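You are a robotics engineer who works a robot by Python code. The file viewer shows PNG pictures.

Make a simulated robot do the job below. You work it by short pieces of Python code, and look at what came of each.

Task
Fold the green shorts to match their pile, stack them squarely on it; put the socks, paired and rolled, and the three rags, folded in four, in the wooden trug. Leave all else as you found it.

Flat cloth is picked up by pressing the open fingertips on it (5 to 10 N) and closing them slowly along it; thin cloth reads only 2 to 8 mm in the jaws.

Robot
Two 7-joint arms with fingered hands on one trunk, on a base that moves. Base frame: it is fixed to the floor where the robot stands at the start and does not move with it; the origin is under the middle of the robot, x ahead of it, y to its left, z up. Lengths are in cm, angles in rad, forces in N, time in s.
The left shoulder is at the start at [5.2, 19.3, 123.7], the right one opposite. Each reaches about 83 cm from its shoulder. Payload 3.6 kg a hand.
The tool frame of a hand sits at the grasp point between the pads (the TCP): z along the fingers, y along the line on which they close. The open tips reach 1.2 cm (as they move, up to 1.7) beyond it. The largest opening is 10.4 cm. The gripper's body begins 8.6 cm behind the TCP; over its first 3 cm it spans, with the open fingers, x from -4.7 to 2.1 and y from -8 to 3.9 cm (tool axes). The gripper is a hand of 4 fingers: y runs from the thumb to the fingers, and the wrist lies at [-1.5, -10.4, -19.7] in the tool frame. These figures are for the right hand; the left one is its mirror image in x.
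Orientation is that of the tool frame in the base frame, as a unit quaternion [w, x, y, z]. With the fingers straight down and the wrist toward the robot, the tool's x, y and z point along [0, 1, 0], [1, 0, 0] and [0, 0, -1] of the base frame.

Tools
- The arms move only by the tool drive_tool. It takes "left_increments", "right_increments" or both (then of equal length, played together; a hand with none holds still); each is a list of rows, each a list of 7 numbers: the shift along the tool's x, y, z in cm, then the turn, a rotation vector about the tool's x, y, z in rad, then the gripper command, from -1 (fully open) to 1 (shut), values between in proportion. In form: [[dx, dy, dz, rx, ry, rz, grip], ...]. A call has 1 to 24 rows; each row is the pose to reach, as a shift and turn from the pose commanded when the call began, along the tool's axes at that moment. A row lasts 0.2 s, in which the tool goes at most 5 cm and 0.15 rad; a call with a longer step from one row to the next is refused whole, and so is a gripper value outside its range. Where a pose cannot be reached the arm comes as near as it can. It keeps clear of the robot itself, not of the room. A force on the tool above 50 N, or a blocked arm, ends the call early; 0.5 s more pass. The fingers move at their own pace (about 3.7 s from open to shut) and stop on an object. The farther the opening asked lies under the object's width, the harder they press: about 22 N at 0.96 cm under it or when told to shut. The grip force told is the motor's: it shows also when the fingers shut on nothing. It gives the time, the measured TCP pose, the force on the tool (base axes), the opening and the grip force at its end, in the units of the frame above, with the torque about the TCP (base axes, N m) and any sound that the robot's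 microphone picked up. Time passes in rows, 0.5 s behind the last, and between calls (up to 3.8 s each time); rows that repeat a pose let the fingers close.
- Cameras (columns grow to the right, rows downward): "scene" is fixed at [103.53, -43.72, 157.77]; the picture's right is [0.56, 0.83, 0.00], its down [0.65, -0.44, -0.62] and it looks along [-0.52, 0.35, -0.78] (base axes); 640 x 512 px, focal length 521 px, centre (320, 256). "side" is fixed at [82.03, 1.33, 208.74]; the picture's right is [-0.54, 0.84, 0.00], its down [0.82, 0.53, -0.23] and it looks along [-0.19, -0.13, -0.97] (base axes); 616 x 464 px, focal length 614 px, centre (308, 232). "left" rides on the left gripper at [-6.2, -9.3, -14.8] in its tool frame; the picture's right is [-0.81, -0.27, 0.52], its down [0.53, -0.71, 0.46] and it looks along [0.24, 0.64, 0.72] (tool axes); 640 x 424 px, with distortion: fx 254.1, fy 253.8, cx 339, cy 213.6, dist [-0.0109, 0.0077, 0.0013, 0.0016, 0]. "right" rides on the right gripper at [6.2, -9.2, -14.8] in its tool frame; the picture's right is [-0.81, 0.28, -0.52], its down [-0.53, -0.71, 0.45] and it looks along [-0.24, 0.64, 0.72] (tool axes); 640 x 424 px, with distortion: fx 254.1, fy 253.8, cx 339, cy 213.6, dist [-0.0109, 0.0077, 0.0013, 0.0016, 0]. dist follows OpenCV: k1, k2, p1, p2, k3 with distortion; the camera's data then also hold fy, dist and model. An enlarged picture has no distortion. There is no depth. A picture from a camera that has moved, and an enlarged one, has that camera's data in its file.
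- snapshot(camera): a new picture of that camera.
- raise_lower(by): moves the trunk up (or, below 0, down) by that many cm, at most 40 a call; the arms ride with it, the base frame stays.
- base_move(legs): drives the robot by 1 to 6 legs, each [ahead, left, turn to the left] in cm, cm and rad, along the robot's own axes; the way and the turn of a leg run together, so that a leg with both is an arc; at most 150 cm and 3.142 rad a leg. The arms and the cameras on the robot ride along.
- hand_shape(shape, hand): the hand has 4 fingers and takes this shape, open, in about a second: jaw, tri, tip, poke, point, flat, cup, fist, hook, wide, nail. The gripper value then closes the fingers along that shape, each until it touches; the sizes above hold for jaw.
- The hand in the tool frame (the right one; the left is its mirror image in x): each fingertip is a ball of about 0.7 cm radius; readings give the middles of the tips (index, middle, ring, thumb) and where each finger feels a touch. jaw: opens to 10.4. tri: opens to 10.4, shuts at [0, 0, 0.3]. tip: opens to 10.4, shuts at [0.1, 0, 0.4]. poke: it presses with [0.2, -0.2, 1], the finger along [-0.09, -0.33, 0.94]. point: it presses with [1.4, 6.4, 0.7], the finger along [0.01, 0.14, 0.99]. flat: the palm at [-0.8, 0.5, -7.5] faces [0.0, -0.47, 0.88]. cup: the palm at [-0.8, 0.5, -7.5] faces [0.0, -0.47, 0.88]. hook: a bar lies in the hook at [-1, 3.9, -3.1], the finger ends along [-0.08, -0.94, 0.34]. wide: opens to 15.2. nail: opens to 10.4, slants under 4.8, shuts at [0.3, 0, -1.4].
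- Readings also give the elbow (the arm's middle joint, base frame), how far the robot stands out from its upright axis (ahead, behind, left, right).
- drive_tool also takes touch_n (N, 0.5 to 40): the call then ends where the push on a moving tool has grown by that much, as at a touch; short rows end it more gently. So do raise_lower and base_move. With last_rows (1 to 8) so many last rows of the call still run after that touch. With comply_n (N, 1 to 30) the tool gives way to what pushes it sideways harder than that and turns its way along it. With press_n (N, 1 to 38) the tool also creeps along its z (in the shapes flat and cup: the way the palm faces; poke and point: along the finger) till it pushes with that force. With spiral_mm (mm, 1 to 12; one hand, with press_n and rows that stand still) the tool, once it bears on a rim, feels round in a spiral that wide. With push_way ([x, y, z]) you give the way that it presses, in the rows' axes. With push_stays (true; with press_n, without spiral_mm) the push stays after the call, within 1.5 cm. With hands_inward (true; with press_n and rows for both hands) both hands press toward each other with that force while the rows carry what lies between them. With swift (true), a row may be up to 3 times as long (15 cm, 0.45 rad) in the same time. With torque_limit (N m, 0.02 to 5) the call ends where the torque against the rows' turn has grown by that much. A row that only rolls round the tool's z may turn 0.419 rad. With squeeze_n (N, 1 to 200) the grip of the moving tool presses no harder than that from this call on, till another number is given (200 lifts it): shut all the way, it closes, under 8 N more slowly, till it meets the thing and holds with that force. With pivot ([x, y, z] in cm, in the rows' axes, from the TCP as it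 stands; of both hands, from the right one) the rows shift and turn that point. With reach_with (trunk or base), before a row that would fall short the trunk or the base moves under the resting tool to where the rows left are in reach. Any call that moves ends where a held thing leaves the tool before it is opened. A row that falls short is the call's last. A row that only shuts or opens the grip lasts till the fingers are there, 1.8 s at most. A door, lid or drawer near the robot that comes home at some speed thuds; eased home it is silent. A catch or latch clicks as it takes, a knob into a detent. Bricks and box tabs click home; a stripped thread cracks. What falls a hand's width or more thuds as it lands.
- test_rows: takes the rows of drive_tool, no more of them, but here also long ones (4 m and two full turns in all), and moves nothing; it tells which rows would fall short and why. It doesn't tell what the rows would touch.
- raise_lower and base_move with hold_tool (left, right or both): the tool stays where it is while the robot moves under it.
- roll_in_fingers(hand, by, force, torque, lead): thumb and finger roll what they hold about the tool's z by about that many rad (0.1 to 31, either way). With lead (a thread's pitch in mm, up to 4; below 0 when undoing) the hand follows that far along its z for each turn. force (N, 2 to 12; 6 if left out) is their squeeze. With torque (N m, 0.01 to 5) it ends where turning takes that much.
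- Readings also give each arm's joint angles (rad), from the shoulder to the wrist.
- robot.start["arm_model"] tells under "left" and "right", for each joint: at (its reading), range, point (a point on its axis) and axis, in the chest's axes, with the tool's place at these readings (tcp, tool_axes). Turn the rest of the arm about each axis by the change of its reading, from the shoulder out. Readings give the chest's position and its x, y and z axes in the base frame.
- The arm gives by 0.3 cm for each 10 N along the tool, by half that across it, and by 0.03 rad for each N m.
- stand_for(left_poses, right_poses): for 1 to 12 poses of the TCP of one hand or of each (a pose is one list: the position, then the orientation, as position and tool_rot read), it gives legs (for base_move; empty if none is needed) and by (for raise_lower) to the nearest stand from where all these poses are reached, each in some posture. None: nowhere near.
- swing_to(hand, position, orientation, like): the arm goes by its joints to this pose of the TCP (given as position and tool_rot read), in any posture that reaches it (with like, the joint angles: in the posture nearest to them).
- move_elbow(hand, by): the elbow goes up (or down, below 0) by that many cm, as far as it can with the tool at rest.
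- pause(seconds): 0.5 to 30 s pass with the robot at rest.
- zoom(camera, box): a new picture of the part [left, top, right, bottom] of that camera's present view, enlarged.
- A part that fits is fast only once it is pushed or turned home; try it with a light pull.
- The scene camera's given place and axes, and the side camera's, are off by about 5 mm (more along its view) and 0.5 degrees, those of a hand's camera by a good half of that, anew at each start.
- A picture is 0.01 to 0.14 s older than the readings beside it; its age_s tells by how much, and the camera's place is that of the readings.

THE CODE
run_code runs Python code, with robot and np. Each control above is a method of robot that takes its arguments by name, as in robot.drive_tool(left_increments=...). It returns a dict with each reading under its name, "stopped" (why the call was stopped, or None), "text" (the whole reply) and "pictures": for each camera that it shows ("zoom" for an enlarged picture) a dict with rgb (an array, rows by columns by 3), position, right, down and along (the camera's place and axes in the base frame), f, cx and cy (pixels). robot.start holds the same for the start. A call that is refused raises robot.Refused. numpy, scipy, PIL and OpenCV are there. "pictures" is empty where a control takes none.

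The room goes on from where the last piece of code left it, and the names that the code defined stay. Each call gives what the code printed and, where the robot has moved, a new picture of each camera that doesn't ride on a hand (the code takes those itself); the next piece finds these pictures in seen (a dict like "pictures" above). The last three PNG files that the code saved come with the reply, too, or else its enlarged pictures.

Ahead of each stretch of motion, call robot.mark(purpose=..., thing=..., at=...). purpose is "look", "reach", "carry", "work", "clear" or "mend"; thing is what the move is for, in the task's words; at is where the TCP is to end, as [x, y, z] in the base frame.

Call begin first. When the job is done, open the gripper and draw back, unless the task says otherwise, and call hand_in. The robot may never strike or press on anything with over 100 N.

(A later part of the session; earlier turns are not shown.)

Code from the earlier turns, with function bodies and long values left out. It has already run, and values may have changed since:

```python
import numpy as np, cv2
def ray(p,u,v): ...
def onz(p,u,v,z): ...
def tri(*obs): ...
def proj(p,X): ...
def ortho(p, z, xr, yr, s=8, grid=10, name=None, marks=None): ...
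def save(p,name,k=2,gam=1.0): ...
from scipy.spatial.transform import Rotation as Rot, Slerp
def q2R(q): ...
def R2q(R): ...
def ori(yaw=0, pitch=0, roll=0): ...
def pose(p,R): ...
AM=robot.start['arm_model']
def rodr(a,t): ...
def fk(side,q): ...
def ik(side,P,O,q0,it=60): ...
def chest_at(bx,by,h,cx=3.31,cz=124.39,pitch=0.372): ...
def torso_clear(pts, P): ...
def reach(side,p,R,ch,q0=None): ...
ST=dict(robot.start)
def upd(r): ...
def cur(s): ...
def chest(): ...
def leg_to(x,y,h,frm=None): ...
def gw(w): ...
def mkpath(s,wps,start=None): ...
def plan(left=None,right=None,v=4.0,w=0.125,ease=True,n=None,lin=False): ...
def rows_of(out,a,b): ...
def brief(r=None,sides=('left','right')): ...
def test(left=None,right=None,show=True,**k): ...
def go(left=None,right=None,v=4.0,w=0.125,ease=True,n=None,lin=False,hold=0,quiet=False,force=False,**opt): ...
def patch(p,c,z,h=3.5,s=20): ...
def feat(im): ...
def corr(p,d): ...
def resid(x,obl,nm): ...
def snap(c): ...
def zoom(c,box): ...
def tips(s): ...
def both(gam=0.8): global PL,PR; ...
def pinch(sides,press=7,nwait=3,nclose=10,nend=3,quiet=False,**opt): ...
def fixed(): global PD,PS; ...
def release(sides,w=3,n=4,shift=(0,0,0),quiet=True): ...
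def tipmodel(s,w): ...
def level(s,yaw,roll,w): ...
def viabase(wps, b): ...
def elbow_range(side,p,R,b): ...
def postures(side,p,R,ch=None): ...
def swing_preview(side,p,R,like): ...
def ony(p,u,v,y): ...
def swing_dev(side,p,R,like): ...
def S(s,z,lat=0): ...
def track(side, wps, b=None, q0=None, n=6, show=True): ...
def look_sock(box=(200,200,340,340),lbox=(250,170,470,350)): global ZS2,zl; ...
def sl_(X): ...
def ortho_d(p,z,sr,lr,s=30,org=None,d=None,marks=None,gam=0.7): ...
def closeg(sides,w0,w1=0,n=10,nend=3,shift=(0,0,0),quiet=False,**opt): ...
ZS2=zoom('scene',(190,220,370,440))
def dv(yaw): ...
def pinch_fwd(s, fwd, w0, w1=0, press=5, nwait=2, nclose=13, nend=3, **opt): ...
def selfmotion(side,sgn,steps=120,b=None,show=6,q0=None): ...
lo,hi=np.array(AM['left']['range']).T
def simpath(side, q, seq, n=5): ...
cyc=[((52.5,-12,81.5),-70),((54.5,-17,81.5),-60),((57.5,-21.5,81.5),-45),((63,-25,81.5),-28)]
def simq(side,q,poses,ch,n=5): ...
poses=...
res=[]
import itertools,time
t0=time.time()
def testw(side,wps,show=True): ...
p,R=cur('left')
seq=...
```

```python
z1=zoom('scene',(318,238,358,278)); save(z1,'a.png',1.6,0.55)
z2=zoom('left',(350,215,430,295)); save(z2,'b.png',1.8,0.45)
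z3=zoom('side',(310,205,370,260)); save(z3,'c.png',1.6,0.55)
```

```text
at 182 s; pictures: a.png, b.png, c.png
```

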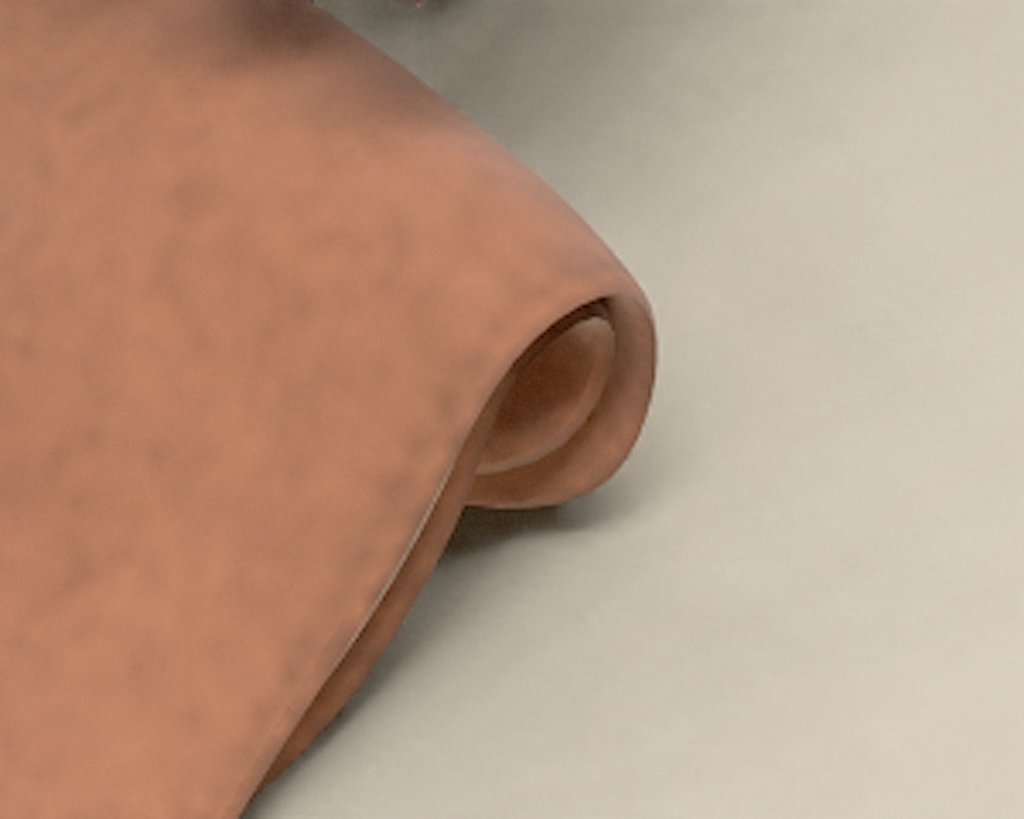

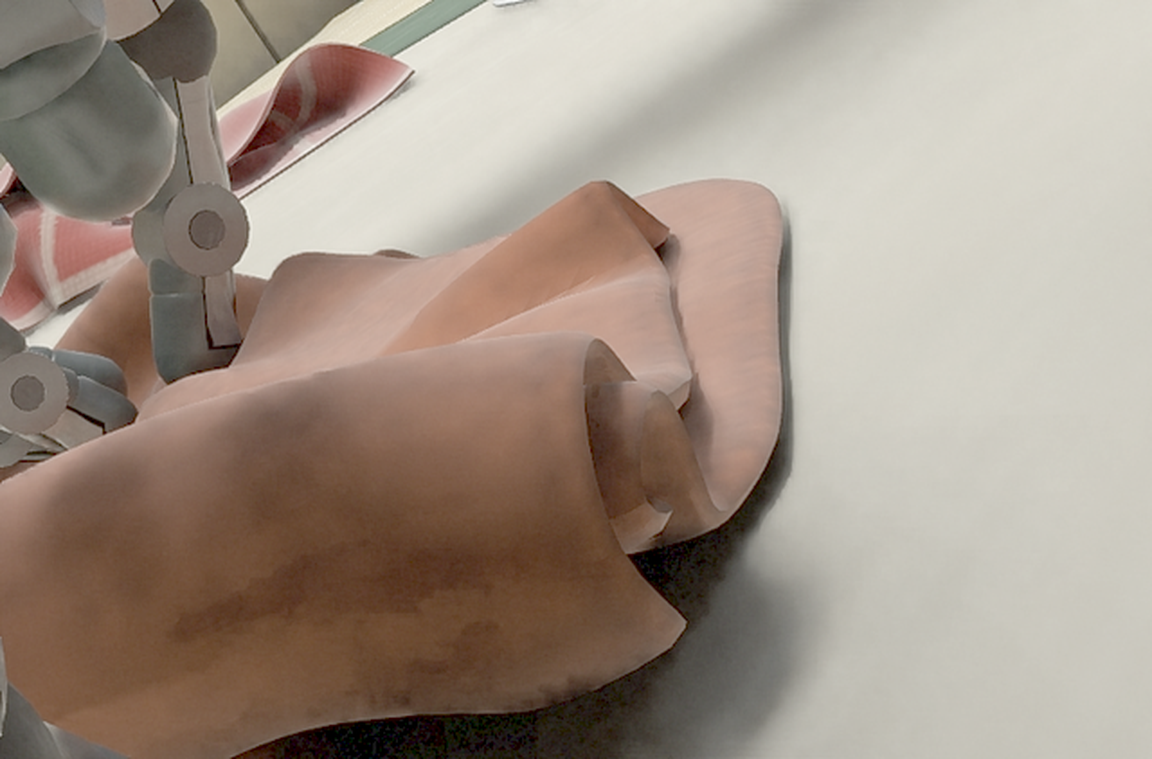

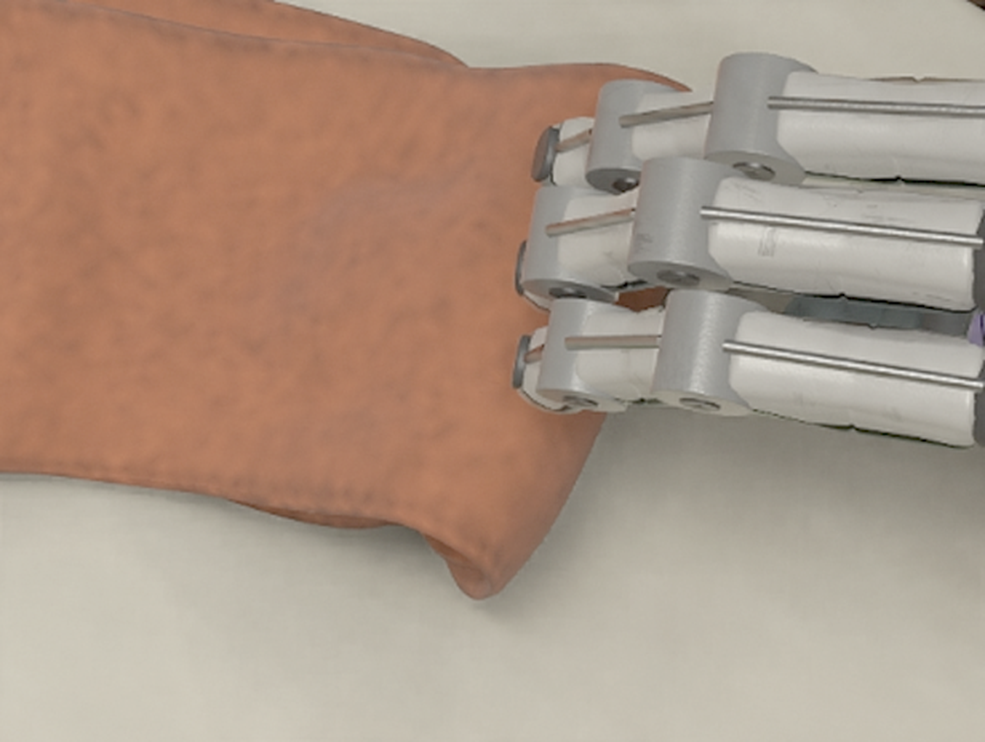

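```python
print(z1['rgb'].shape,z2['rgb'].shape,z3['rgb'].shape)
print('far rear',tri((z1,655/1.6,350/1.6),(z3,490/1.6,596/1.6)))
for z in (80.3,81.5,82.5,83,83.5):
    print(z,'scene top',onz(z1,605/1.6,297/1.6,z).round(1),'bot',onz(z1,520/1.6,508/1.6,z).round(1),'| left top',onz(z2,590/1.8,337/1.8,z).round(1),'ear',onz(z2,686/1.8,625/1.8,z).round(1),'Afoot',onz(z2,725/1.8,512/1.8,z).round(1))
print('near top',tri((z2,590/1.8,337/1.8),(ZS2,470/1.8,422/1.8)))
print(z2['position'])
for z in (81.5,82.5):
    print([onz(z3,u/1.6,v/1.6,z).round(1) for u,v in [(490,596),(600,425),(688,90),(620,64),(470,68),(400,525)]])
```

```text
(512, 640, 3) (422, 640, 3) (464, 616, 3)
far rear (array([56.62, -6.55, 82.27]), [0.01, 0.01])
80.3 scene top [54.6 -5.6 80.3] bot [56.2 -7.7 80.3] | left top [ 53.5 -18.4  80.3] ear [48.7 -8.6 80.3] Afoot [ 49.  -10.7  80.3]
81.5 scene top [55.4 -6.2 81.5] bot [56.9 -8.2 81.5] | left top [ 50.7 -13.4  81.5] ear [46.8 -5.5 81.5] Afoot [47.  -7.2 81.5]
82.5 scene top [56.  -6.7 82.5] bot [57.5 -8.7 82.5] | left top [48.4 -9.3 82.5] ear [45.2 -3.  82.5] Afoot [45.4 -4.3 82.5]
83 scene top [56.3 -6.9 83. ] bot [57.8 -8.9 83. ] | left top [47.2 -7.3 83. ] ear [44.4 -1.7 83. ] Afoot [44.6 -2.9 83. ]
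83.5 scene top [56.6 -7.2 83.5] bot [58.1 -9.2 83.5] | left top [46.  -5.2 83.5] ear [43.6 -0.4 83.5] Afoot [43.8 -1.4 83.5]
near top (array([48.16, -8.45, 82.59]), [0.26, 0.26])
[38.67915241  7.6480505  86.62793061]
[array([56.5, -6.6, 81.5]), array([53.2, -6.6, 81.5]), array([47.9, -8.3, 81.5]), array([48.1, -9.5, 81.5]), array([ 49.4, -11.4,  81.5]), array([56.3, -8.4, 81.5])]
[array([56.7, -6.5, 82.5]), array([53.4, -6.5, 82.5]), array([48.1, -8.3, 82.5]), array([48.3, -9.4, 82.5]), array([ 49.7, -11.3,  82.5]), array([56.5, -8.3, 82.5])]
at 182 s; pictures: none, as the robot has not moved
```

```python
Y=-73; d=dv(Y); p,R=cur('left')
c=np.array([51.8,-8.4,81.95])
wa=[(p+0.6*d+[0.3,0,-0.6],ori(-71,36),gw(4.7)),(c,ori(Y,18),gw(4.7))]
print('thumb z',[round((w[0]+w[1].apply(tipmodel('left',4.7))[3])[2],2) for w in wa],(c+wa[1][1].apply(tipmodel('left',4.7))).round(1))
track('left',wa); testw('left',wa+[(c+1.2*d+[0,0,-0.6],ori(Y,18)),(c+3*d+[0,0,8],ori(Y,30))])
lay=[((51,11,115),ori(-60,42)),((55,4,108),ori(-58,44)),((62,-8,95),ori(-48,46)),((68.5,-18,83.2),ori(-35,50))]
for B in [(7,-12,0),(7,-8,0.15),(10,-12,0.15),(3,-8,0),(7,-16,0.2)]:
    ch=chest_at(*B); ps=postures('left',lay[0][0],lay[0][1],ch)
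    print(B,len(ps))
    seen_=[]
    for x in ps:
        if any(abs(x[0]-s_)<4 for s_ in seen_): continue
        seen_.append(x[0]); Q,E,EL=simq('left',np.array(x[1]),lay,ch,n=5)
        print('  ',x,'->',Q[-1].round(2),EL[-1].round(0),'err',E.max().round(1),'minq6',np.abs(Q[:,5]).min().round(2),'maxq2',Q[:,1].max().round(2))
```

```text
thumb z [np.float64(81.31), np.float64(80.77)] [[ 52.1 -11.5  82.5]
 [ 53.8 -11.   82.5]
 [ 55.3 -10.5  82.9]
 [ 51.   -5.6  80.8]]
[51. -7. 83.] err 0.0 [-0.29  2.06 -0.55  2.06  1.06  1.07 -0.07] elb [ 44.  17. 122.] marg 0.45
[52. -8. 82.] err 0.0 [-0.25  2.25 -0.46  2.2   1.27  0.73 -0.11] elb [ 46.  13. 126.] marg 0.31
every row is in reach
(7, -12, 0) 34
   (99.5, [0.87, 0.34, 0.57, 2.0, 1.57, -1.82, -0.55], [28.0, 19.0, 100.0], 0.19) -> [ 0.68 -0.36  0.21  1.09  1.36 -0.63 -1.86] [24. -3. 97.] err 0.0 minq6 0.63 maxq2 0.29
   (103.5, [0.62, 0.78, 0.35, 2.0, 1.88, -1.3, -0.63], [20.0, 30.0, 103.0], 0.51) -> [ 0.68 -0.16 -0.15  1.09  1.68 -0.41 -1.83] [24.  2. 95.] err 0.0 minq6 0.41 maxq2 0.74
   (107.7, [0.51, 0.99, 0.27, 2.0, 2.05, -1.08, -0.73], [17.0, 34.0, 108.0], 0.51) -> [ 0.69 -0.1  -0.25  1.09  1.82 -0.35 -1.87] [25.  3. 95.] err 0.0 minq6 0.28 maxq2 0.96
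   (112.6, [0.41, 1.18, 0.22, 2.0, 2.25, -0.9, -0.87], [15.0, 36.0, 113.0], 0.51) -> [ 0.69 -0.08 -0.29  1.09  1.87 -0.33 -1.89] [25.  4. 95.] err 0.1 minq6 0.12 maxq2 1.17
   (120.1, [0.16, 1.45, 0.27, 2.0, 2.63, -0.71, -1.18], [14.0, 38.0, 120.0], 0.23) -> [ 1.03  0.28 -1.22  1.09  1.33  0.35 -0.53] [ 32.  13. 100.] err 0.0 minq6 0.04 maxq2 1.49
   (124.7, [0.97, 1.62, -0.66, 2.0, -0.21, 0.65, 1.7], [14.0, 39.0, 125.0], 0.51) -> [ 0.71 -0.04 -0.36  1.09 -1.15  0.28  1.21] [25.  5. 95.] err 0.0 minq6 0.01 maxq2 1.56
   (128.8, [0.44, 1.75, -0.23, 2.0, 0.08, 0.64, 1.45], [15.0, 38.0, 129.0], 0.51) -> [-1.11  2.53  0.73  1.84  2.47  0.68 -0.75] [ 39.  24. 124.] err 16.3 minq6 0.36 maxq2 2.53
   (134.2, [0.28, 1.95, -0.22, 2.0, 0.46, 0.69, 1.12], [16.0, 37.0, 134.0], 0.51) -> [-1.11  2.53  0.73  1.84  2.47  0.68 -0.75] [ 39.  24. 124.] err 16.3 minq6 0.36 maxq2 2.53
   (139.5, [0.15, 2.17, -0.27, 2.0, 0.8, 0.84, 0.84], [19.0, 34.0, 139.0], 0.4) -> [-1.11  2.53  0.73  1.84  2.47  0.68 -0.75] [ 39.  24. 124.] err 16.3 minq6 0.52 maxq2 2.53
(7, -8, 0.15) 38
   (99.5, [0.93, 0.23, 0.28, 2.0, 1.48, -1.69, -0.54], [26.0, 22.0, 100.0], 0.31) -> [ 0.8  -0.36 -0.16  0.79  1.8  -0.44 -2.13] [25.  3. 98.] err 0.0 minq6 0.44 maxq2 0.19
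   (103.8, [0.87, 0.69, -0.03, 2.0, 1.77, -1.19, -0.57], [20.0, 33.0, 104.0], 0.51) -> [ 0.8  -0.35 -0.2   0.79  1.86 -0.42 -2.14] [25.  3. 98.] err 0.0 minq6 0.34 maxq2 0.66
   (107.8, [0.9, 0.89, -0.21, 2.0, 1.92, -0.98, -0.64], [18.0, 37.0, 108.0], 0.51) -> [ 0.81 -0.32 -0.26  0.79  1.93 -0.4  -2.16] [26.  4. 98.] err 0.0 minq6 0.2 maxq2 0.86
   (112.3, [1.0, 1.07, -0.43, 2.01, 2.11, -0.8, -0.75], [17.0, 40.0, 112.0], 0.51) -> [ 1.14 -0.02 -1.4   0.79  1.22  0.4  -0.35] [ 31.  12. 102.] err 0.0 minq6 0.09 maxq2 1.03
   (116.7, [1.22, 1.21, -0.74, 2.0, 2.32, -0.66, -0.91], [16.0, 42.0, 117.0], 0.51) -> [ 1.23 -0.02 -1.63  0.79  1.5   0.5  -0.4 ] [ 33.  12. 103.] err 0.1 minq6 0.05 maxq2 1.16
   (121.7, [1.71, 1.3, -1.33, 2.0, 2.65, -0.55, -1.17], [16.0, 42.0, 122.0], 0.22) -> [ 0.82 -0.28 -0.37  0.79  2.1  -0.35 -2.22] [26.  5. 98.] err 0.0 minq6 0.02 maxq2 1.26
   (131.2, [2.68, 1.17, -2.5, 2.01, 0.32, 0.51, 1.27], [17.0, 41.0, 131.0], 0.07) -> [ 0.98 -0.09 -0.97  0.79  0.41  0.26  0.05] [29. 10. 99.] err 0.0 minq6 0.01 maxq2 1.15
   (138.9, [-0.21, 2.26, 0.2, 2.0, 0.91, 0.71, 0.79], [19.0, 37.0, 139.0], 0.31) -> [-1.11  2.53  0.92  1.82  2.31  0.33 -0.64] [ 33.  32. 124.] err 23.8 minq6 0.33 maxq2 2.53
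(10, -12, 0.15) 39
   (99.3, [0.91, 0.26, 0.42, 2.02, 1.57, -1.8, -0.54], [28.0, 20.0, 99.0], 0.21) -> [ 0.62 -0.36 -0.04  1.08  1.44 -0.57 -1.85] [24. -2. 96.] err 0.0 minq6 0.57 maxq2 0.22
   (103.4, [0.75, 0.73, 0.14, 2.02, 1.87, -1.29, -0.62], [20.0, 30.0, 103.0], 0.49) -> [ 0.65 -0.21 -0.3   1.08  1.69 -0.4  -1.84] [24.  2. 95.] err 0.0 minq6 0.4 maxq2 0.69
   (107.4, [0.73, 0.94, 0.01, 2.02, 2.03, -1.07, -0.71], [18.0, 34.0, 107.0], 0.49) -> [ 0.67 -0.16 -0.4   1.08  1.82 -0.34 -1.88] [25.  4. 95.] err 0.0 minq6 0.27 maxq2 0.91
   (112.8, [0.77, 1.16, -0.18, 2.02, 2.25, -0.87, -0.87], [16.0, 37.0, 113.0], 0.49) -> [ 1.04  0.17 -1.3   1.08  1.31  0.34 -0.54] [ 31.  13. 100.] err 0.1 minq6 0.04 maxq2 1.12
   (118.3, [0.99, 1.35, -0.53, 2.02, -0.62, 0.73, 2.06], [15.0, 39.0, 118.0], 0.49) -> [ 1.09  0.18 -1.42  1.08 -1.7  -0.4   2.57] [ 33.  14. 101.] err 0.0 minq6 0.0 maxq2 1.3
   (127.8, [2.76, 1.37, -2.52, 2.02, 0.0, 0.62, 1.52], [15.0, 39.0, 128.0], 0.05) -> [ 0.86  0.09 -0.95  1.08  0.48  0.17 -0.03] [28. 11. 97.] err 0.0 minq6 0.0 maxq2 1.33
   (138.3, [-0.05, 2.16, 0.02, 2.02, 0.74, 0.78, 0.89], [18.0, 35.0, 138.0], 0.41) -> [-1.11  2.53  0.86  1.82  2.26  0.38 -0.59] [ 36.  28. 124.] err 20.1 minq6 0.38 maxq2 2.53
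(3, -8, 0) 39
   (100.0, [0.91, 0.32, 0.4, 1.95, 1.48, -1.68, -0.57], [26.0, 22.0, 100.0], 0.33) -> [ 0.91 -0.36  0.22  0.71  1.62 -0.53 -2.16] [ 26.   1. 100.] err 0.0 minq6 0.53 maxq2 0.28
   (104.4, [0.78, 0.77, 0.11, 1.95, 1.79, -1.18, -0.6], [20.0, 33.0, 104.0], 0.56) -> [ 0.9  -0.28 -0.02  0.71  1.88 -0.45 -2.19] [26.  3. 99.] err 0.0 minq6 0.37 maxq2 0.74
   (108.5, [0.76, 0.98, -0.03, 1.95, 1.96, -0.97, -0.68], [18.0, 37.0, 109.0], 0.56) -> [ 0.9  -0.26 -0.08  0.71  1.95 -0.43 -2.21] [26.  3. 99.] err 0.0 minq6 0.26 maxq2 0.94
   (112.5, [0.8, 1.14, -0.18, 1.95, 2.13, -0.82, -0.78], [16.0, 39.0, 112.0], 0.56) -> [ 0.9  -0.25 -0.1   0.71  1.98 -0.42 -2.22] [26.  3. 99.] err 0.0 minq6 0.15 maxq2 1.1
   (116.9, [0.94, 1.29, -0.45, 1.95, 2.35, -0.68, -0.94], [16.0, 41.0, 117.0], 0.51) -> [ 1.19  0.07 -1.4   0.72  1.26  0.44 -0.26] [ 31.  11. 103.] err 0.0 minq6 0.02 maxq2 1.24
   (121.0, [1.38, 1.41, -0.98, 1.95, 2.61, -0.58, -1.15], [15.0, 42.0, 121.0], 0.25) -> [ 0.9  -0.22 -0.17  0.71  2.09 -0.39 -2.25] [26.  4. 99.] err 0.0 minq6 0.0 maxq2 1.36
   (128.1, [2.75, 1.35, -2.51, 1.95, 0.05, 0.52, 1.5], [16.0, 41.0, 128.0], 0.05) -> [ 1.04  0.   -0.94  0.71  0.52  0.31  0.05] [ 29.   9. 100.] err 0.0 minq6 0.0 maxq2 1.31
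   (136.9, [-0.09, 2.11, 0.08, 1.95, 0.77, 0.67, 0.91], [18.0, 38.0, 137.0], 0.46) -> [-1.11  2.53  0.87  1.67  2.32  0.33 -0.56] [ 35.  28. 124.] err 20.2 minq6 0.33 maxq2 2.53
(7, -16, 0.2) 38
   (101.8, [1.01, 0.33, 0.33, 1.77, 1.59, -1.76, -0.68], [25.0, 19.0, 102.0], 0.25) -> [ 0.78 -0.36  0.08  0.89  1.45 -0.66 -1.93] [24. -4. 98.] err 0.0 minq6 0.66 maxq2 0.29
   (106.0, [0.93, 0.76, -0.03, 1.77, 1.95, -1.3, -0.77], [18.0, 28.0, 106.0], 0.7) -> [ 0.79 -0.22 -0.23  0.89  1.76 -0.51 -1.94] [24. -1. 97.] err 0.0 minq6 0.5 maxq2 0.73
   (110.1, [0.98, 0.96, -0.24, 1.77, 2.15, -1.11, -0.88], [16.0, 31.0, 110.0], 0.71) -> [ 0.8  -0.17 -0.34  0.89  1.9  -0.46 -1.97] [24.  1. 97.] err 0.0 minq6 0.4 maxq2 0.93
   (115.7, [1.17, 1.17, -0.61, 1.77, 2.43, -0.93, -1.06], [14.0, 34.0, 116.0], 0.43) -> [ 0.82 -0.12 -0.45  0.89  2.07 -0.4  -2.02] [25.  2. 97.] err 0.0 minq6 0.25 maxq2 1.13
   (119.9, [1.5, 1.27, -1.06, 1.77, -0.47, 0.83, 1.9], [13.0, 35.0, 120.0], 0.74) -> [ 0.86 -0.06 -0.61  0.89 -0.8   0.34  0.99] [25.  4. 97.] err 0.0 minq6 0.16 maxq2 1.24
   (130.2, [2.62, 1.19, -2.46, 1.77, 0.2, 0.78, 1.36], [14.0, 34.0, 130.0], 0.11) -> [ 1.1   0.11 -1.29  0.89  0.8   0.34 -0.  ] [ 29.   9. 101.] err 0.0 minq6 0.18 maxq2 1.16
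   (140.7, [-0.24, 2.39, 0.02, 1.77, 0.92, 1.05, 0.82], [19.0, 28.0, 141.0], 0.17) -> [-1.11  2.53  0.89  1.76  2.17  0.29 -0.51] [ 31.  25. 124.] err 20.3 minq6 0.29 maxq2 2.53
at 182 s; pictures: scene, side
```

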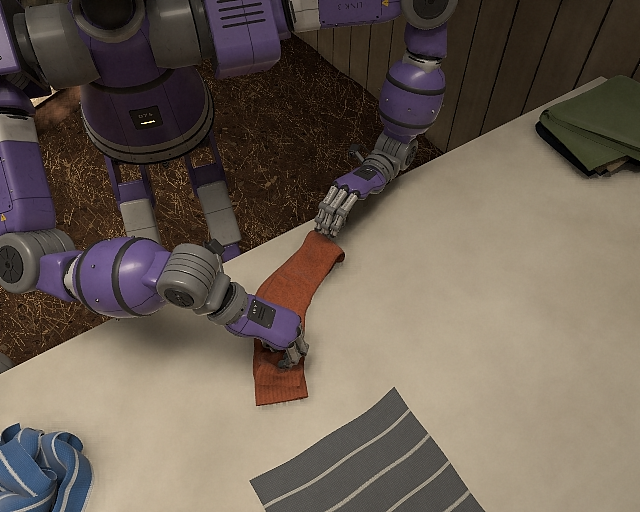

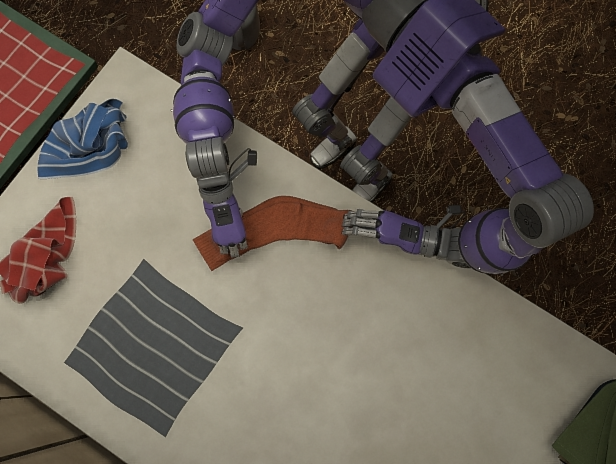

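```python
robot.mark(purpose='reach',thing='socks',at=c.tolist())
r=go(left=wa,v=2)
print(tips('left'))
robot.mark(purpose='work',thing='socks',at=(c+1.1*d+[0,0,-0.6]).tolist())
r=pinch_fwd('left',0.9,4.7,press=3.5,nwait=1,nclose=9,nend=3,squeeze_n=10)
print(ST['left_joint angles'],tips('left'))
look_sock(box=(270,180,380,290),lbox=(250,170,520,370))
```

```text
>> left_touch: [-, -, -, [-0.47, -3.66, 1.19]]
>> right_still pressing with: 10
>> left joints allow a turn about the tool's z of: [3.491, -0.873]
>> stops so far: 1
left [51.69 -8.33 82.14] z [ 0.08 -0.28 -0.96] y [ 0.28 -0.91  0.29] F [-0.9, 2.6, 7.7] w 4.75 ff 0.0 elb [46.4, 12.3, 126.3]
t 183.4 base [13.1, -24.22, -0.268] chest [18.61, -25.74, 115.24] pitch 0.523 [-37.6, 16.0]
[[ 52.11 -11.42  82.6 ]
 [ 53.67 -10.95  82.7 ]
 [ 55.17 -10.44  83.04]
 [ 50.81  -5.5   80.89]]
>> left_mean force: [-0.03, 0.46, 3.26]
>> left_touch: [-, -, -, [-0.43, -0.86, 0.94]]
>> right_mean force: [0.39, -0.13, 9.78]
>> right_still pressing with: 10
>> left joints allow a turn about the tool's z of: [3.665, -0.873]
>> stops so far: 1
left [52.11 -9.48 81.24] z [ 0.09 -0.29 -0.95] y [ 0.28 -0.91  0.3 ] F [-0.3, 1.2, 3.4] w 1.46 ff 9.7 elb [46.5, 13.0, 124.9]
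t 191.8 base [13.1, -24.22, -0.268] chest [18.64, -25.74, 115.24] pitch 0.523 [-37.6, 16.0]
[-0.271, 2.22, -0.4, 2.21, 1.297, 0.667, -0.136] [[ 51.95 -10.93  81.28]
 [ 53.54 -10.6   81.46]
 [ 54.97  -9.67  81.48]
 [ 51.81  -8.9   80.91]]
at 192 s; pictures: scene, side, b.png, a.png, c.png
```

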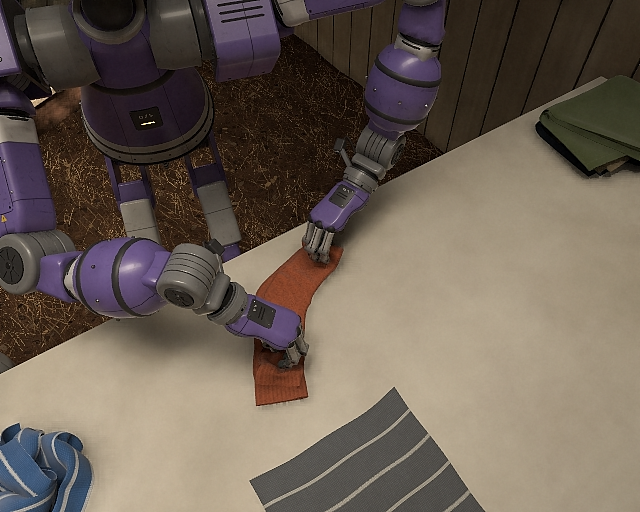

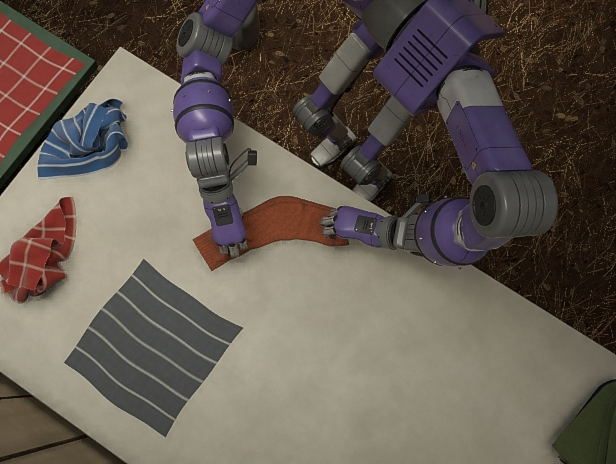

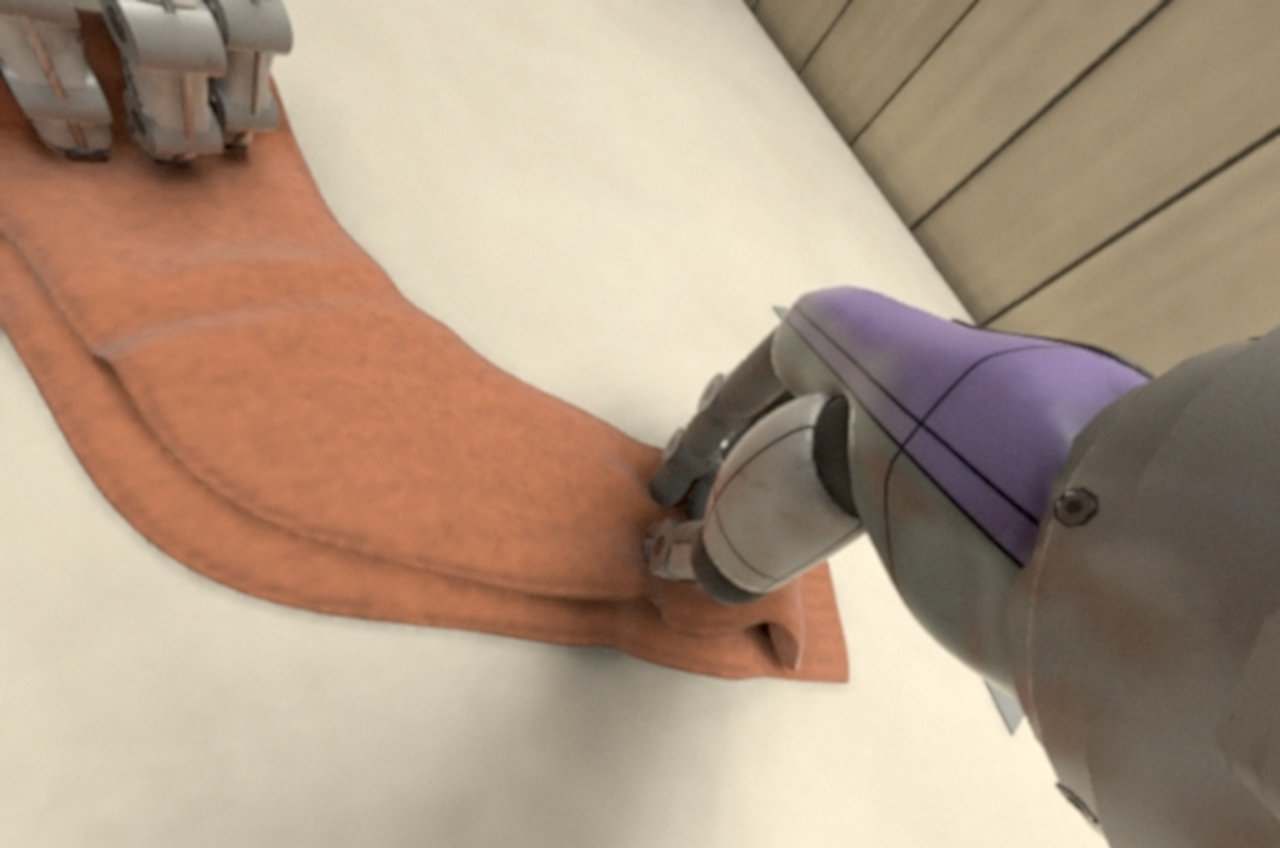

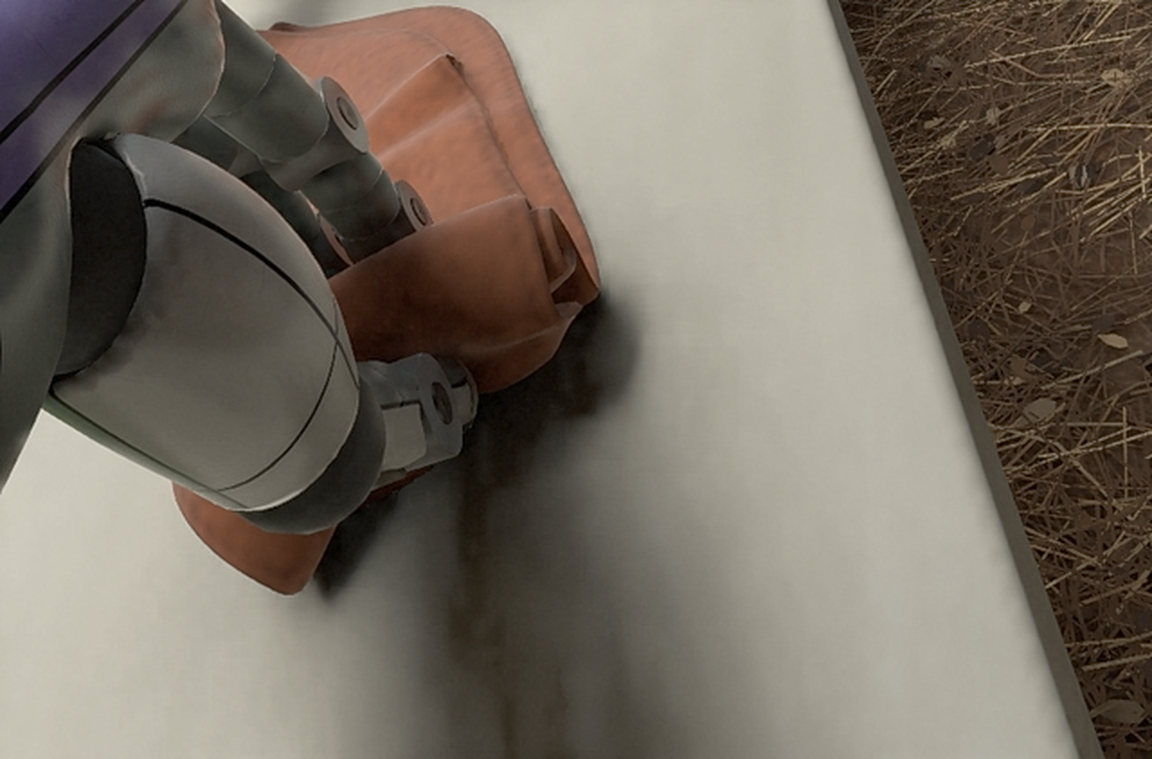

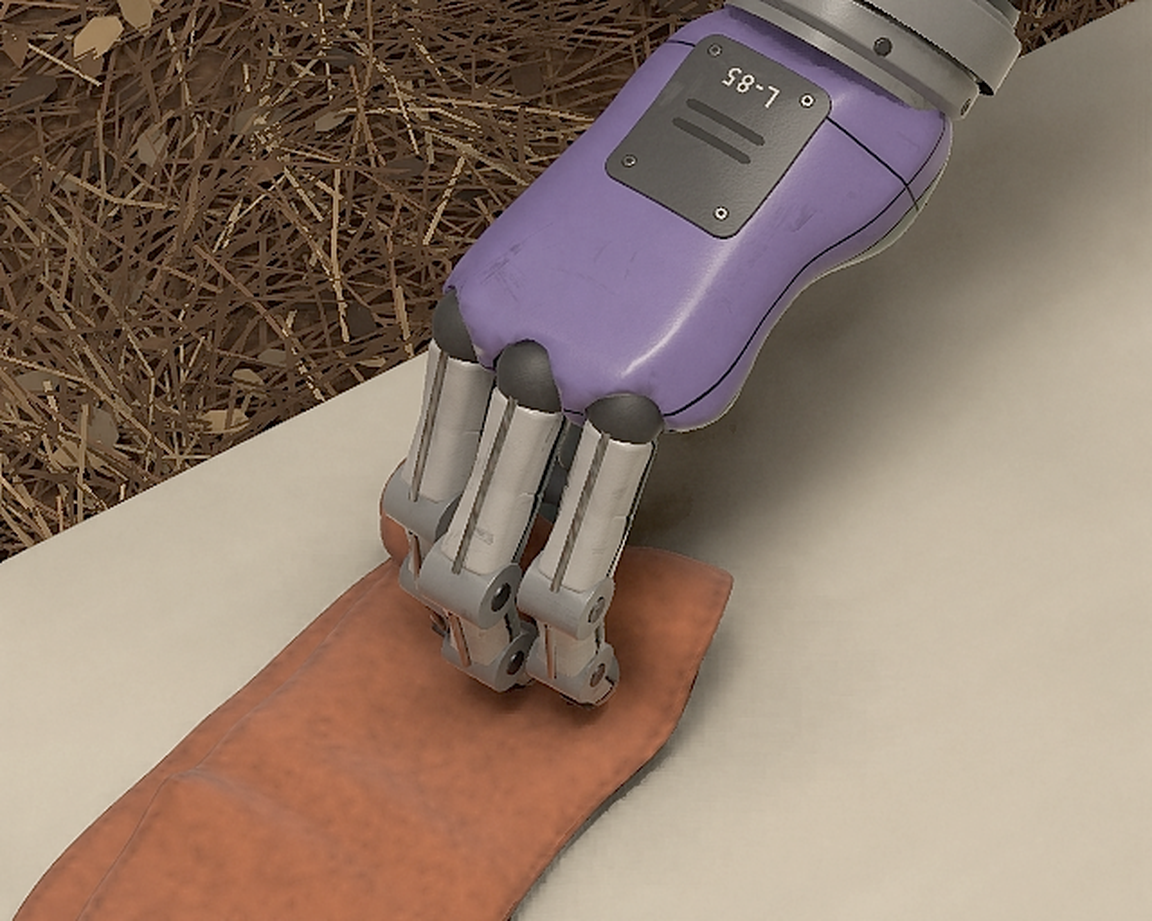

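```python
p,R=cur('left')
robot.mark(purpose='carry',thing='socks',at=(p+[0,0,9]).tolist())
r=upd(robot.raise_lower(by=9)); brief(r)
for s in ('left','right'): print(s,ST[s+'_joint angles'])
B=(7,-13,0.12)
bx,by,bh=ST['robot x, y, heading']
def rel2w(x,y,z,b=None):
    b=b or ST['robot x, y, heading']; return Rot.from_euler('z',b[2]).apply([x,y,z])+[b[0],b[1],0]
pr,Rr=cur('right'); p,R=cur('left')
wr=[(pr+[-3,-8,3],ori(35,0),gw(3)),(rel2w(46,-30,95),ori(10,0),gw(6))]
wl=[(p+[2,-1,4],ori(-70,24),1),(p+[5,-3,9],ori(-68,30),1)]
track('right',wr); track('left',wl); test(wl,wr)
```

```text
>> stops so far: 1
left [52.11 -9.41 89.91] z [ 0.09 -0.29 -0.95] y [ 0.28 -0.91  0.3 ] F [0.2, 0.5, -0.4] w 1.44 ff 10.6 elb [38.2, 20.1, 128.6]
right [ 65.78 -26.33  89.57] z [ 0.03  0.04 -1.  ] y [0.71 0.71 0.04] F [0.0, 0.3, 0.3] w 1.6 ff 0.0 elb [35.0, -50.3, 102.2]
t 193.4 base [13.1, -24.22, -0.268] chest [16.36, -25.08, 124.38] pitch 0.373 [-46.6, 7.0]
left [-0.253, 1.861, -0.279, 2.142, 0.658, 0.311, 0.41]
right [1.127, 0.072, -0.853, 1.435, 0.742, -1.206, -0.176]
[ 63. -34.  93.] err 0.0 [ 1.08  0.26 -0.77  1.72  0.71 -1.38  0.01] elb [ 32. -56. 102.] marg 0.63
[ 50. -65.  95.] err 0.0 [ 0.55  1.02 -0.13  2.01  1.1  -1.21  0.01] elb [ 11. -71. 108.] marg 0.5
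[ 54. -10.  94.] err 0.0 [-0.07  1.87 -0.39  2.16  0.73  0.39  0.42] elb [ 37.  20. 130.] marg 0.36
[ 57. -12.  99.] err 0.0 [ 0.02  1.89 -0.36  2.16  0.8   0.42  0.47] elb [ 37.  20. 131.] marg 0.35
N 13 | every row is in reach
at 194 s; pictures: scene, side
```

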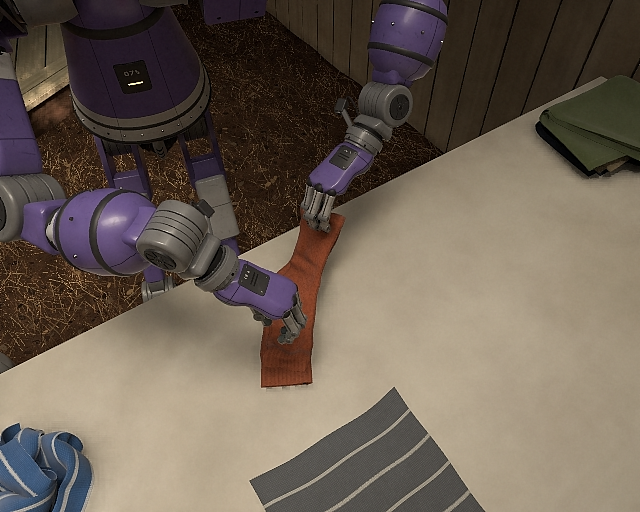

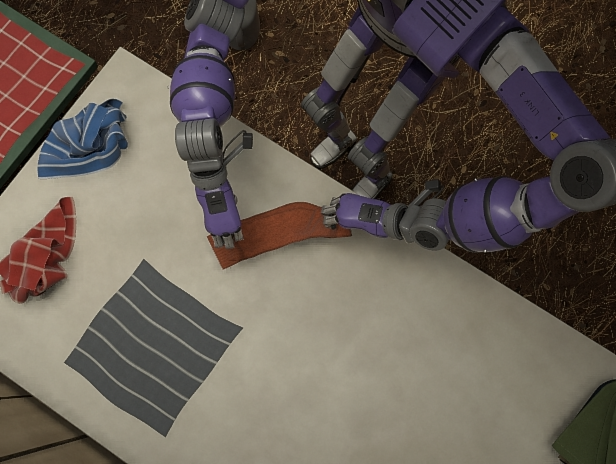

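```python
wl=[(p+[3,-2.5,5],ori(-72,24),1),(np.array([60,-16,102]),ori(-72,32),1)]
robot.mark(purpose='carry',thing='socks',at=wl[-1][0].tolist())
r=go(wl,wr)
pl=Rot.from_euler('z',B[2]-bh).apply(wl[-1][0]-[bx,by,0])+[B[0],B[1],0]
robot.mark(purpose='carry',thing='socks',at=pl.tolist())
r=upd(robot.base_move(legs=[leg_to(*B)])); brief(r)
print(ST['left_joint angles'])
lay=[((51,11,115),ori(-60,42)),((55,4,108),ori(-58,44)),((62,-8,95),ori(-48,46)),((68.5,-18,83.2),ori(-35,50))]
track('left',lay); testw('left',lay)
for like in ([0.9,0.89,-0.21,2.0,1.92,-0.98,-0.64],[1.0,1.07,-0.43,2.01,2.11,-0.8,-0.75],[0.6,1.1,0.0,2.01,2.11,-0.8,-0.75],[1.0,1.2,-0.6,2.0,-0.8,0.8,2.1]):
    print(swing_dev('left',lay[0][0],lay[0][1],like))
selfmotion('left',1,steps=60,show=10); selfmotion('left',-1,steps=60,show=10)
```

```text
>> left joints allow a turn about the tool's z of: [4.538, -1.396]
>> right joints allow a turn about the tool's z of: [1.396, -3.142]
>> stops so far: 1
left [ 60.05 -16.11 102.15] z [ 0.16 -0.51 -0.85] y [ 0.26 -0.81  0.53] F [0.0, 0.2, 0.4] w 1.46 ff 10.0 elb [40.0, 18.1, 132.3]
right [ 49.47 -65.22  95.37] z [ 0.01 -0.01 -1.  ] y [0.98 0.18 0.01] F [0.2, 0.0, 0.0] w 5.89 ff 0.0 elb [11.4, -71.0, 107.6]
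t 196.8 base [13.1, -24.22, -0.268] chest [16.34, -25.08, 124.41] pitch 0.372 [-46.6, 7.0]
>> stops so far: 1
left [ 47.75  12.36 102.16] z [ 0.34 -0.41 -0.85] y [ 0.54 -0.65  0.53] F [-0.2, 0.2, 0.2] w 1.44 ff 10.3 elb [16.4, 36.5, 132.3]
right [ 56.29 -37.15  95.37] z [ 0.01 -0.   -1.  ] y [0.85 0.53 0.  ] F [0.2, -0.2, 0.0] w 5.89 ff 0.1 elb [23.3, -56.8, 107.6]
t 198.8 base [7.4, -12.85, 0.114] chest [10.6, -12.32, 124.41] pitch 0.372 [-46.4, 7.2]
[-0.223, 1.981, -0.012, 2.087, 0.771, 0.463, 0.625]
[ 51  11 115] err 0.0 [-0.08  2.17  0.02  1.93  0.75  0.82  0.9 ] elb [ 18.  34. 138.] marg 0.39
[ 55   4 108] err 0.0 [-0.59  2.19  0.44  1.92  1.01  0.63  0.55] elb [ 25.  33. 133.] marg 0.37
[62 -8 95] err 2.5 [-1.11  2.53  0.76  1.76  1.84  0.61 -0.26] elb [ 35.  26. 124.] marg 0.04
[ 68. -18.  83.] err 19.3 [-1.11  2.53  0.74  1.9   2.32  0.71 -0.67] elb [ 35.  26. 124.] marg 0.04
left hand would fall short: row 3, 4 (row 3: joint 1, 2 at its end (1 is at the shoulder); short by 1.1 cm and 0.017 rad; another posture of the arm reaches the last pose; with reach_with the robot looks for a place from which the rows are in reach)
(14.2, 0.0, 0.02, [0.77, 0.98, -0.04, 1.93, 2.08, -1.05, -0.77])
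(14.0, 0.0, 0.02, [0.83, 1.19, -0.25, 1.93, 2.3, -0.87, -0.93])
(14.0, 0.0, 0.01, [0.78, 1.07, -0.11, 1.93, 2.16, -0.98, -0.83])
(3.3, 0.0, 0.02, [0.97, 1.31, -0.48, 1.93, -0.67, 0.78, 2.08])
0 [-0.22  1.96  0.    2.09  0.73  0.45  0.66] [ 16.   36.7 131.9] 0.02
10 [-0.26  1.81  0.13  2.09  0.31  0.36  1.02] [ 13.7  37.8 128.2] 0.03
20 [-0.41  1.7   0.36  2.09 -0.07  0.35  1.37] [ 12.2  38.3 125.3] 0.01
30 [-0.75  1.64  0.74  2.09 -0.29  0.36  1.56] [ 11.5  38.3 123.6] 0.01
40 [-1.11  1.62  1.12  2.09 -0.38  0.37  1.64] [ 11.2  38.3 122.8] 0.04
limit [-1.15  1.62  1.17  2.09 -0.39  0.37  1.65] [ 11.2  38.3 122.8]
0 [-0.22  2.   -0.02  2.09  0.81  0.48  0.59] [ 16.7  36.3 132.7] 0.02
10 [-0.27  2.26 -0.16  2.09  1.18  0.72  0.32] [ 21.4  32.8 137.6] 0.0
20 [-0.35  2.53 -0.29  2.09  1.4   1.    0.21] [ 26.7  27.7 140.6] 0.04
30 [-0.35  2.53 -0.29  2.09  1.4   1.    0.21] [ 26.7  27.7 140.6] 0.04
40 [-0.35  2.53 -0.29  2.09  1.4   1.    0.21] [ 26.7  27.7 140.6] 0.04
50 [-0.35  2.53 -0.29  2.09  1.4   1.    0.21] [ 26.7  27.7 140.6] 0.04
at 199 s; pictures: scene, side
```

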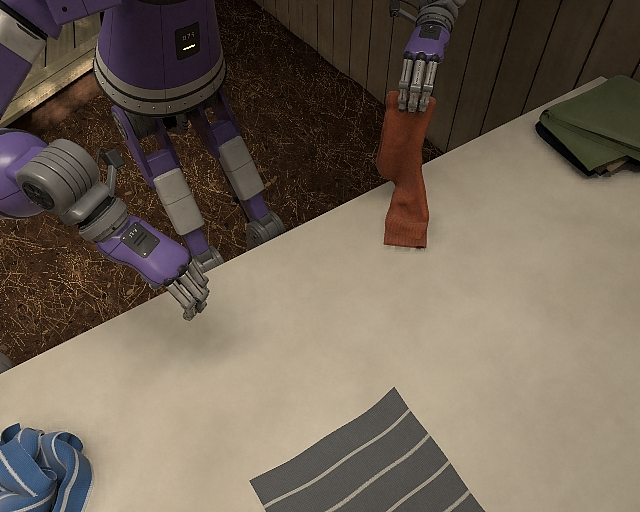

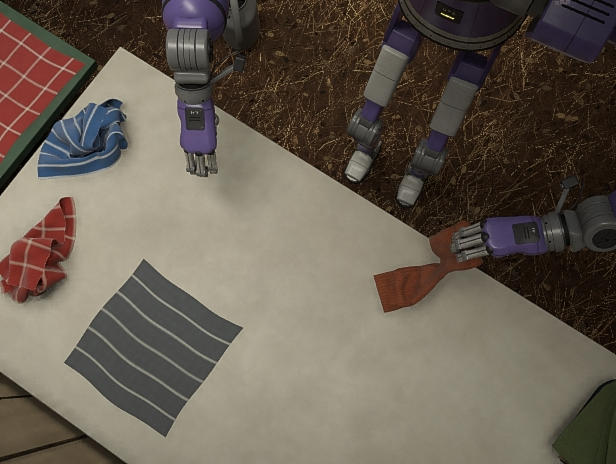

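```python
ch=chest()
later=lay+[((64,-14,90),ori(-35,25)),((66,-17,84),ori(-35,25)),((54,-8,84),ori(-45,25)),((60,-8,88),ori(-55,25)),((52,6,85),ori(-80,25)),((54,2,88),ori(-80,25)),((51,18,86),ori(-83,25)),((53,8,92),ori(-83,5)),((53,8,83),ori(-83,5))]
for like in ([0.77,0.98,-0.04,1.93,2.08,-1.05,-0.77],[0.97,1.31,-0.48,1.93,-0.67,0.78,2.08],[0.85,1.15,-0.2,1.93,-0.87,0.9,2.25],[1.3,1.4,-0.9,1.93,-0.45,0.7,1.9]):
    dv_,sk,e,q=swing_dev('left',lay[0][0],lay[0][1],like); print(dv_,sk,q)
    Q,E,EL=simq('left',np.array(q),later,ch,n=5)
    for i in range(4,len(Q),5): print('    ',Q[i].round(2),EL[i].round(0),E[i-4:i+1].max().round(1))
```

```text
14.2 0.0 [0.77, 0.99, -0.04, 1.93, 2.08, -1.05, -0.77]
     [ 0.78  0.8  -0.26  1.92  1.85 -0.87 -0.8 ] [ 19.  30. 104.] 0.0
     [ 0.76  0.42 -0.55  1.67  1.45 -0.51 -0.87] [22. 20. 98.] 0.0
     [ 0.74 -0.17 -0.31  0.98  1.86 -0.39 -1.94] [25.  3. 96.] 0.0
     [ 0.71 -0.08 -0.36  1.61  0.42 -0.93 -0.39] [23.  5. 95.] 0.0
     [ 0.75 -0.14 -0.4   1.31  0.44 -0.7  -0.47] [25.  3. 96.] 0.0
     [ 0.46  0.24 -0.38  1.82  0.82 -0.86 -0.62] [15. 14. 93.] 0.0
     [ 0.76  0.24 -0.41  1.58  1.08 -0.99 -0.78] [24. 15. 96.] 0.0
     [ 0.76  0.52 -0.3   1.37  1.65 -1.41 -1.42] [21. 23. 99.] 0.0
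     [ 0.83  0.47 -0.35  1.42  1.6  -1.39 -1.29] [24. 22. 99.] 0.0
     [ 0.89  0.65 -0.25  1.04  1.76 -1.66 -1.67] [ 23.  27. 103.] 0.0
     [ 0.98  0.61 -0.45  1.57  1.46 -1.56 -1.07] [ 25.  26. 104.] 0.0
     [ 0.9   0.56 -0.49  1.39  1.39 -1.43 -1.27] [ 24.  24. 101.] 0.0
3.3 0.0 [0.97, 1.3, -0.48, 1.93, -0.67, 0.78, 2.08]
     [ 1.    1.07 -0.68  1.92 -0.92  0.58  2.12] [ 19.  35. 112.] 0.0
     [ 1.04  0.66 -1.03  1.67 -1.31  0.15  2.19] [ 26.  26. 104.] 0.0
     [ 0.75 -0.14 -0.37  0.98 -1.2   0.36  1.17] [25.  3. 96.] 0.0
     [ 1.72  0.41 -1.93  1.61 -0.01 -0.51  1.59] [ 38.  20. 116.] 0.0
     [ 1.55  0.26 -1.87  1.31 -0.13 -0.41  1.62] [ 38.  15. 111.] 0.0
     [ 1.48  0.72 -1.87  1.82 -0.37 -0.34  1.59] [ 30.  28. 112.] 0.0
     [ 1.67  0.63 -1.91  1.58 -0.29  0.02  1.6 ] [ 34.  26. 116.] 0.0
     [ 1.51  0.89 -1.74  1.37 -0.37  0.82  1.25] [ 27.  32. 114.] 0.0
     [ 1.59  0.83 -1.77  1.42 -0.4   0.75  1.37] [ 29.  30. 115.] 0.0
     [ 1.51  0.95 -1.72  1.04 -0.34  1.23  1.1 ] [ 26.  33. 115.] 0.0
     [ 1.93  0.89 -1.97  1.57 -0.79  0.81  1.8 ] [ 29.  32. 122.] 0.0
     [ 1.71  0.8  -1.94  1.39 -0.75  0.74  1.62] [ 31.  30. 117.] 0.0
3.2 0.0 [0.81, 1.16, -0.21, 1.93, -0.88, 0.9, 2.24]
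     [ 0.86  0.95 -0.44  1.92 -1.12  0.71  2.25] [ 19.  33. 108.] 0.0
     [ 0.87  0.55 -0.77  1.67 -1.56  0.33  2.29] [ 24.  23. 100.] 0.0
     [ 0.75 -0.15 -0.35  0.98 -1.23  0.37  1.18] [25.  3. 96.] 0.0
     [ 1.73  0.41 -1.95  1.61 -0.02 -0.51  1.61] [ 38.  20. 116.] 0.1
     [ 1.56  0.25 -1.89  1.31 -0.14 -0.41  1.65] [ 38.  15. 111.] 0.0
     [ 1.49  0.71 -1.89  1.82 -0.39 -0.35  1.61] [ 31.  28. 112.] 0.0
     [ 1.67  0.63 -1.91  1.58 -0.32  0.02  1.63] [ 34.  26. 116.] 0.0
     [ 1.5   0.89 -1.73  1.37 -0.39  0.83  1.26] [ 27.  32. 114.] 0.0
     [ 1.58  0.83 -1.75  1.42 -0.42  0.75  1.38] [ 29.  30. 115.] 0.0
     [ 1.5   0.95 -1.7   1.04 -0.36  1.23  1.11] [ 26.  33. 115.] 0.0
     [ 1.91  0.9  -1.95  1.57 -0.81  0.82  1.81] [ 29.  32. 122.] 0.0
     [ 1.7   0.81 -1.92  1.39 -0.76  0.75  1.63] [ 30.  30. 117.] 0.0
4.6 0.0 [1.31, 1.4, -0.9, 1.93, -0.47, 0.71, 1.92]
     [ 1.25  1.17 -1.02  1.92 -0.63  0.47  1.89] [ 19.  36. 116.] 0.0
     [ 1.14  0.7  -1.18  1.67 -0.84  0.07  1.8 ] [ 27.  27. 106.] 0.0
     [ 0.77 -0.1  -0.46  0.98 -1.05  0.31  1.11] [25.  4. 96.] 0.0
     [ 1.68  0.43 -1.87  1.61  0.03 -0.51  1.5 ] [ 37.  21. 115.] 0.0
     [ 1.52  0.27 -1.82  1.31 -0.09 -0.41  1.53] [ 37.  16. 110.] 0.0
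     [ 1.44  0.72 -1.82  1.82 -0.31 -0.33  1.49] [ 30.  28. 111.] 0.0
     [ 1.68  0.63 -1.92  1.58 -0.19  0.02  1.51] [ 34.  26. 116.] 0.0
     [ 1.56  0.88 -1.83  1.37 -0.3   0.81  1.2 ] [ 28.  31. 115.] 0.0
     [ 1.64  0.82 -1.85  1.42 -0.32  0.73  1.32] [ 30.  30. 116.] 0.0
     [ 1.56  0.95 -1.81  1.04 -0.28  1.22  1.07] [ 26.  33. 115.] 0.0
     [ 1.99  0.87 -2.07  1.57 -0.71  0.78  1.75] [ 30.  32. 123.] 0.0
     [ 1.76  0.79 -2.03  1.39 -0.66  0.71  1.57] [ 31.  30. 118.] 0.0
at 199 s; pictures: none, as the robot has not moved
```

```python
top=(np.array([52,11,116.]),ori(-60,42))
dv_,sk,e,q=swing_dev('left',*top,[0.81,1.16,-0.21,1.93,-0.88,0.9,2.24]); print(dv_,sk,q)
robot.mark(purpose='carry',thing='socks',at=top[0].tolist())
r=upd(robot.swing_to(hand='left',position=top[0].tolist(),orientation=list(map(float,R2q(top[1]))),like=q)); brief(r,('left',)); print(ST['left_joint angles'])
both(0.7)
z1=zoom('scene',(330,10,510,230)); save(z1,'c.png',1.6,0.7)
u,v,_=proj(PR,np.array([52,11,95.])); print(u,v)
```

```text
3.6 0.0 [0.9, 1.13, -0.26, 1.9, -0.9, 0.92, 2.28]
>> stops so far: 1
left [ 52.01  11.07 115.95] z [ 0.33 -0.58 -0.75] y [ 0.37 -0.65  0.67] F [-0.6, 0.2, 0.2] w 1.46 ff 10.2 elb [15.7, 36.9, 116.2]
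t 202.6 base [7.39, -12.82, 0.114] chest [10.58, -12.34, 124.51] pitch 0.37 [-46.4, 7.2]
[1.002, 1.239, -0.443, 1.895, -0.761, 0.834, 2.169]
-28.192263487732987 -227.47643195701616
at 204 s; pictures: scene, side, a.png, b.png, c.png
```

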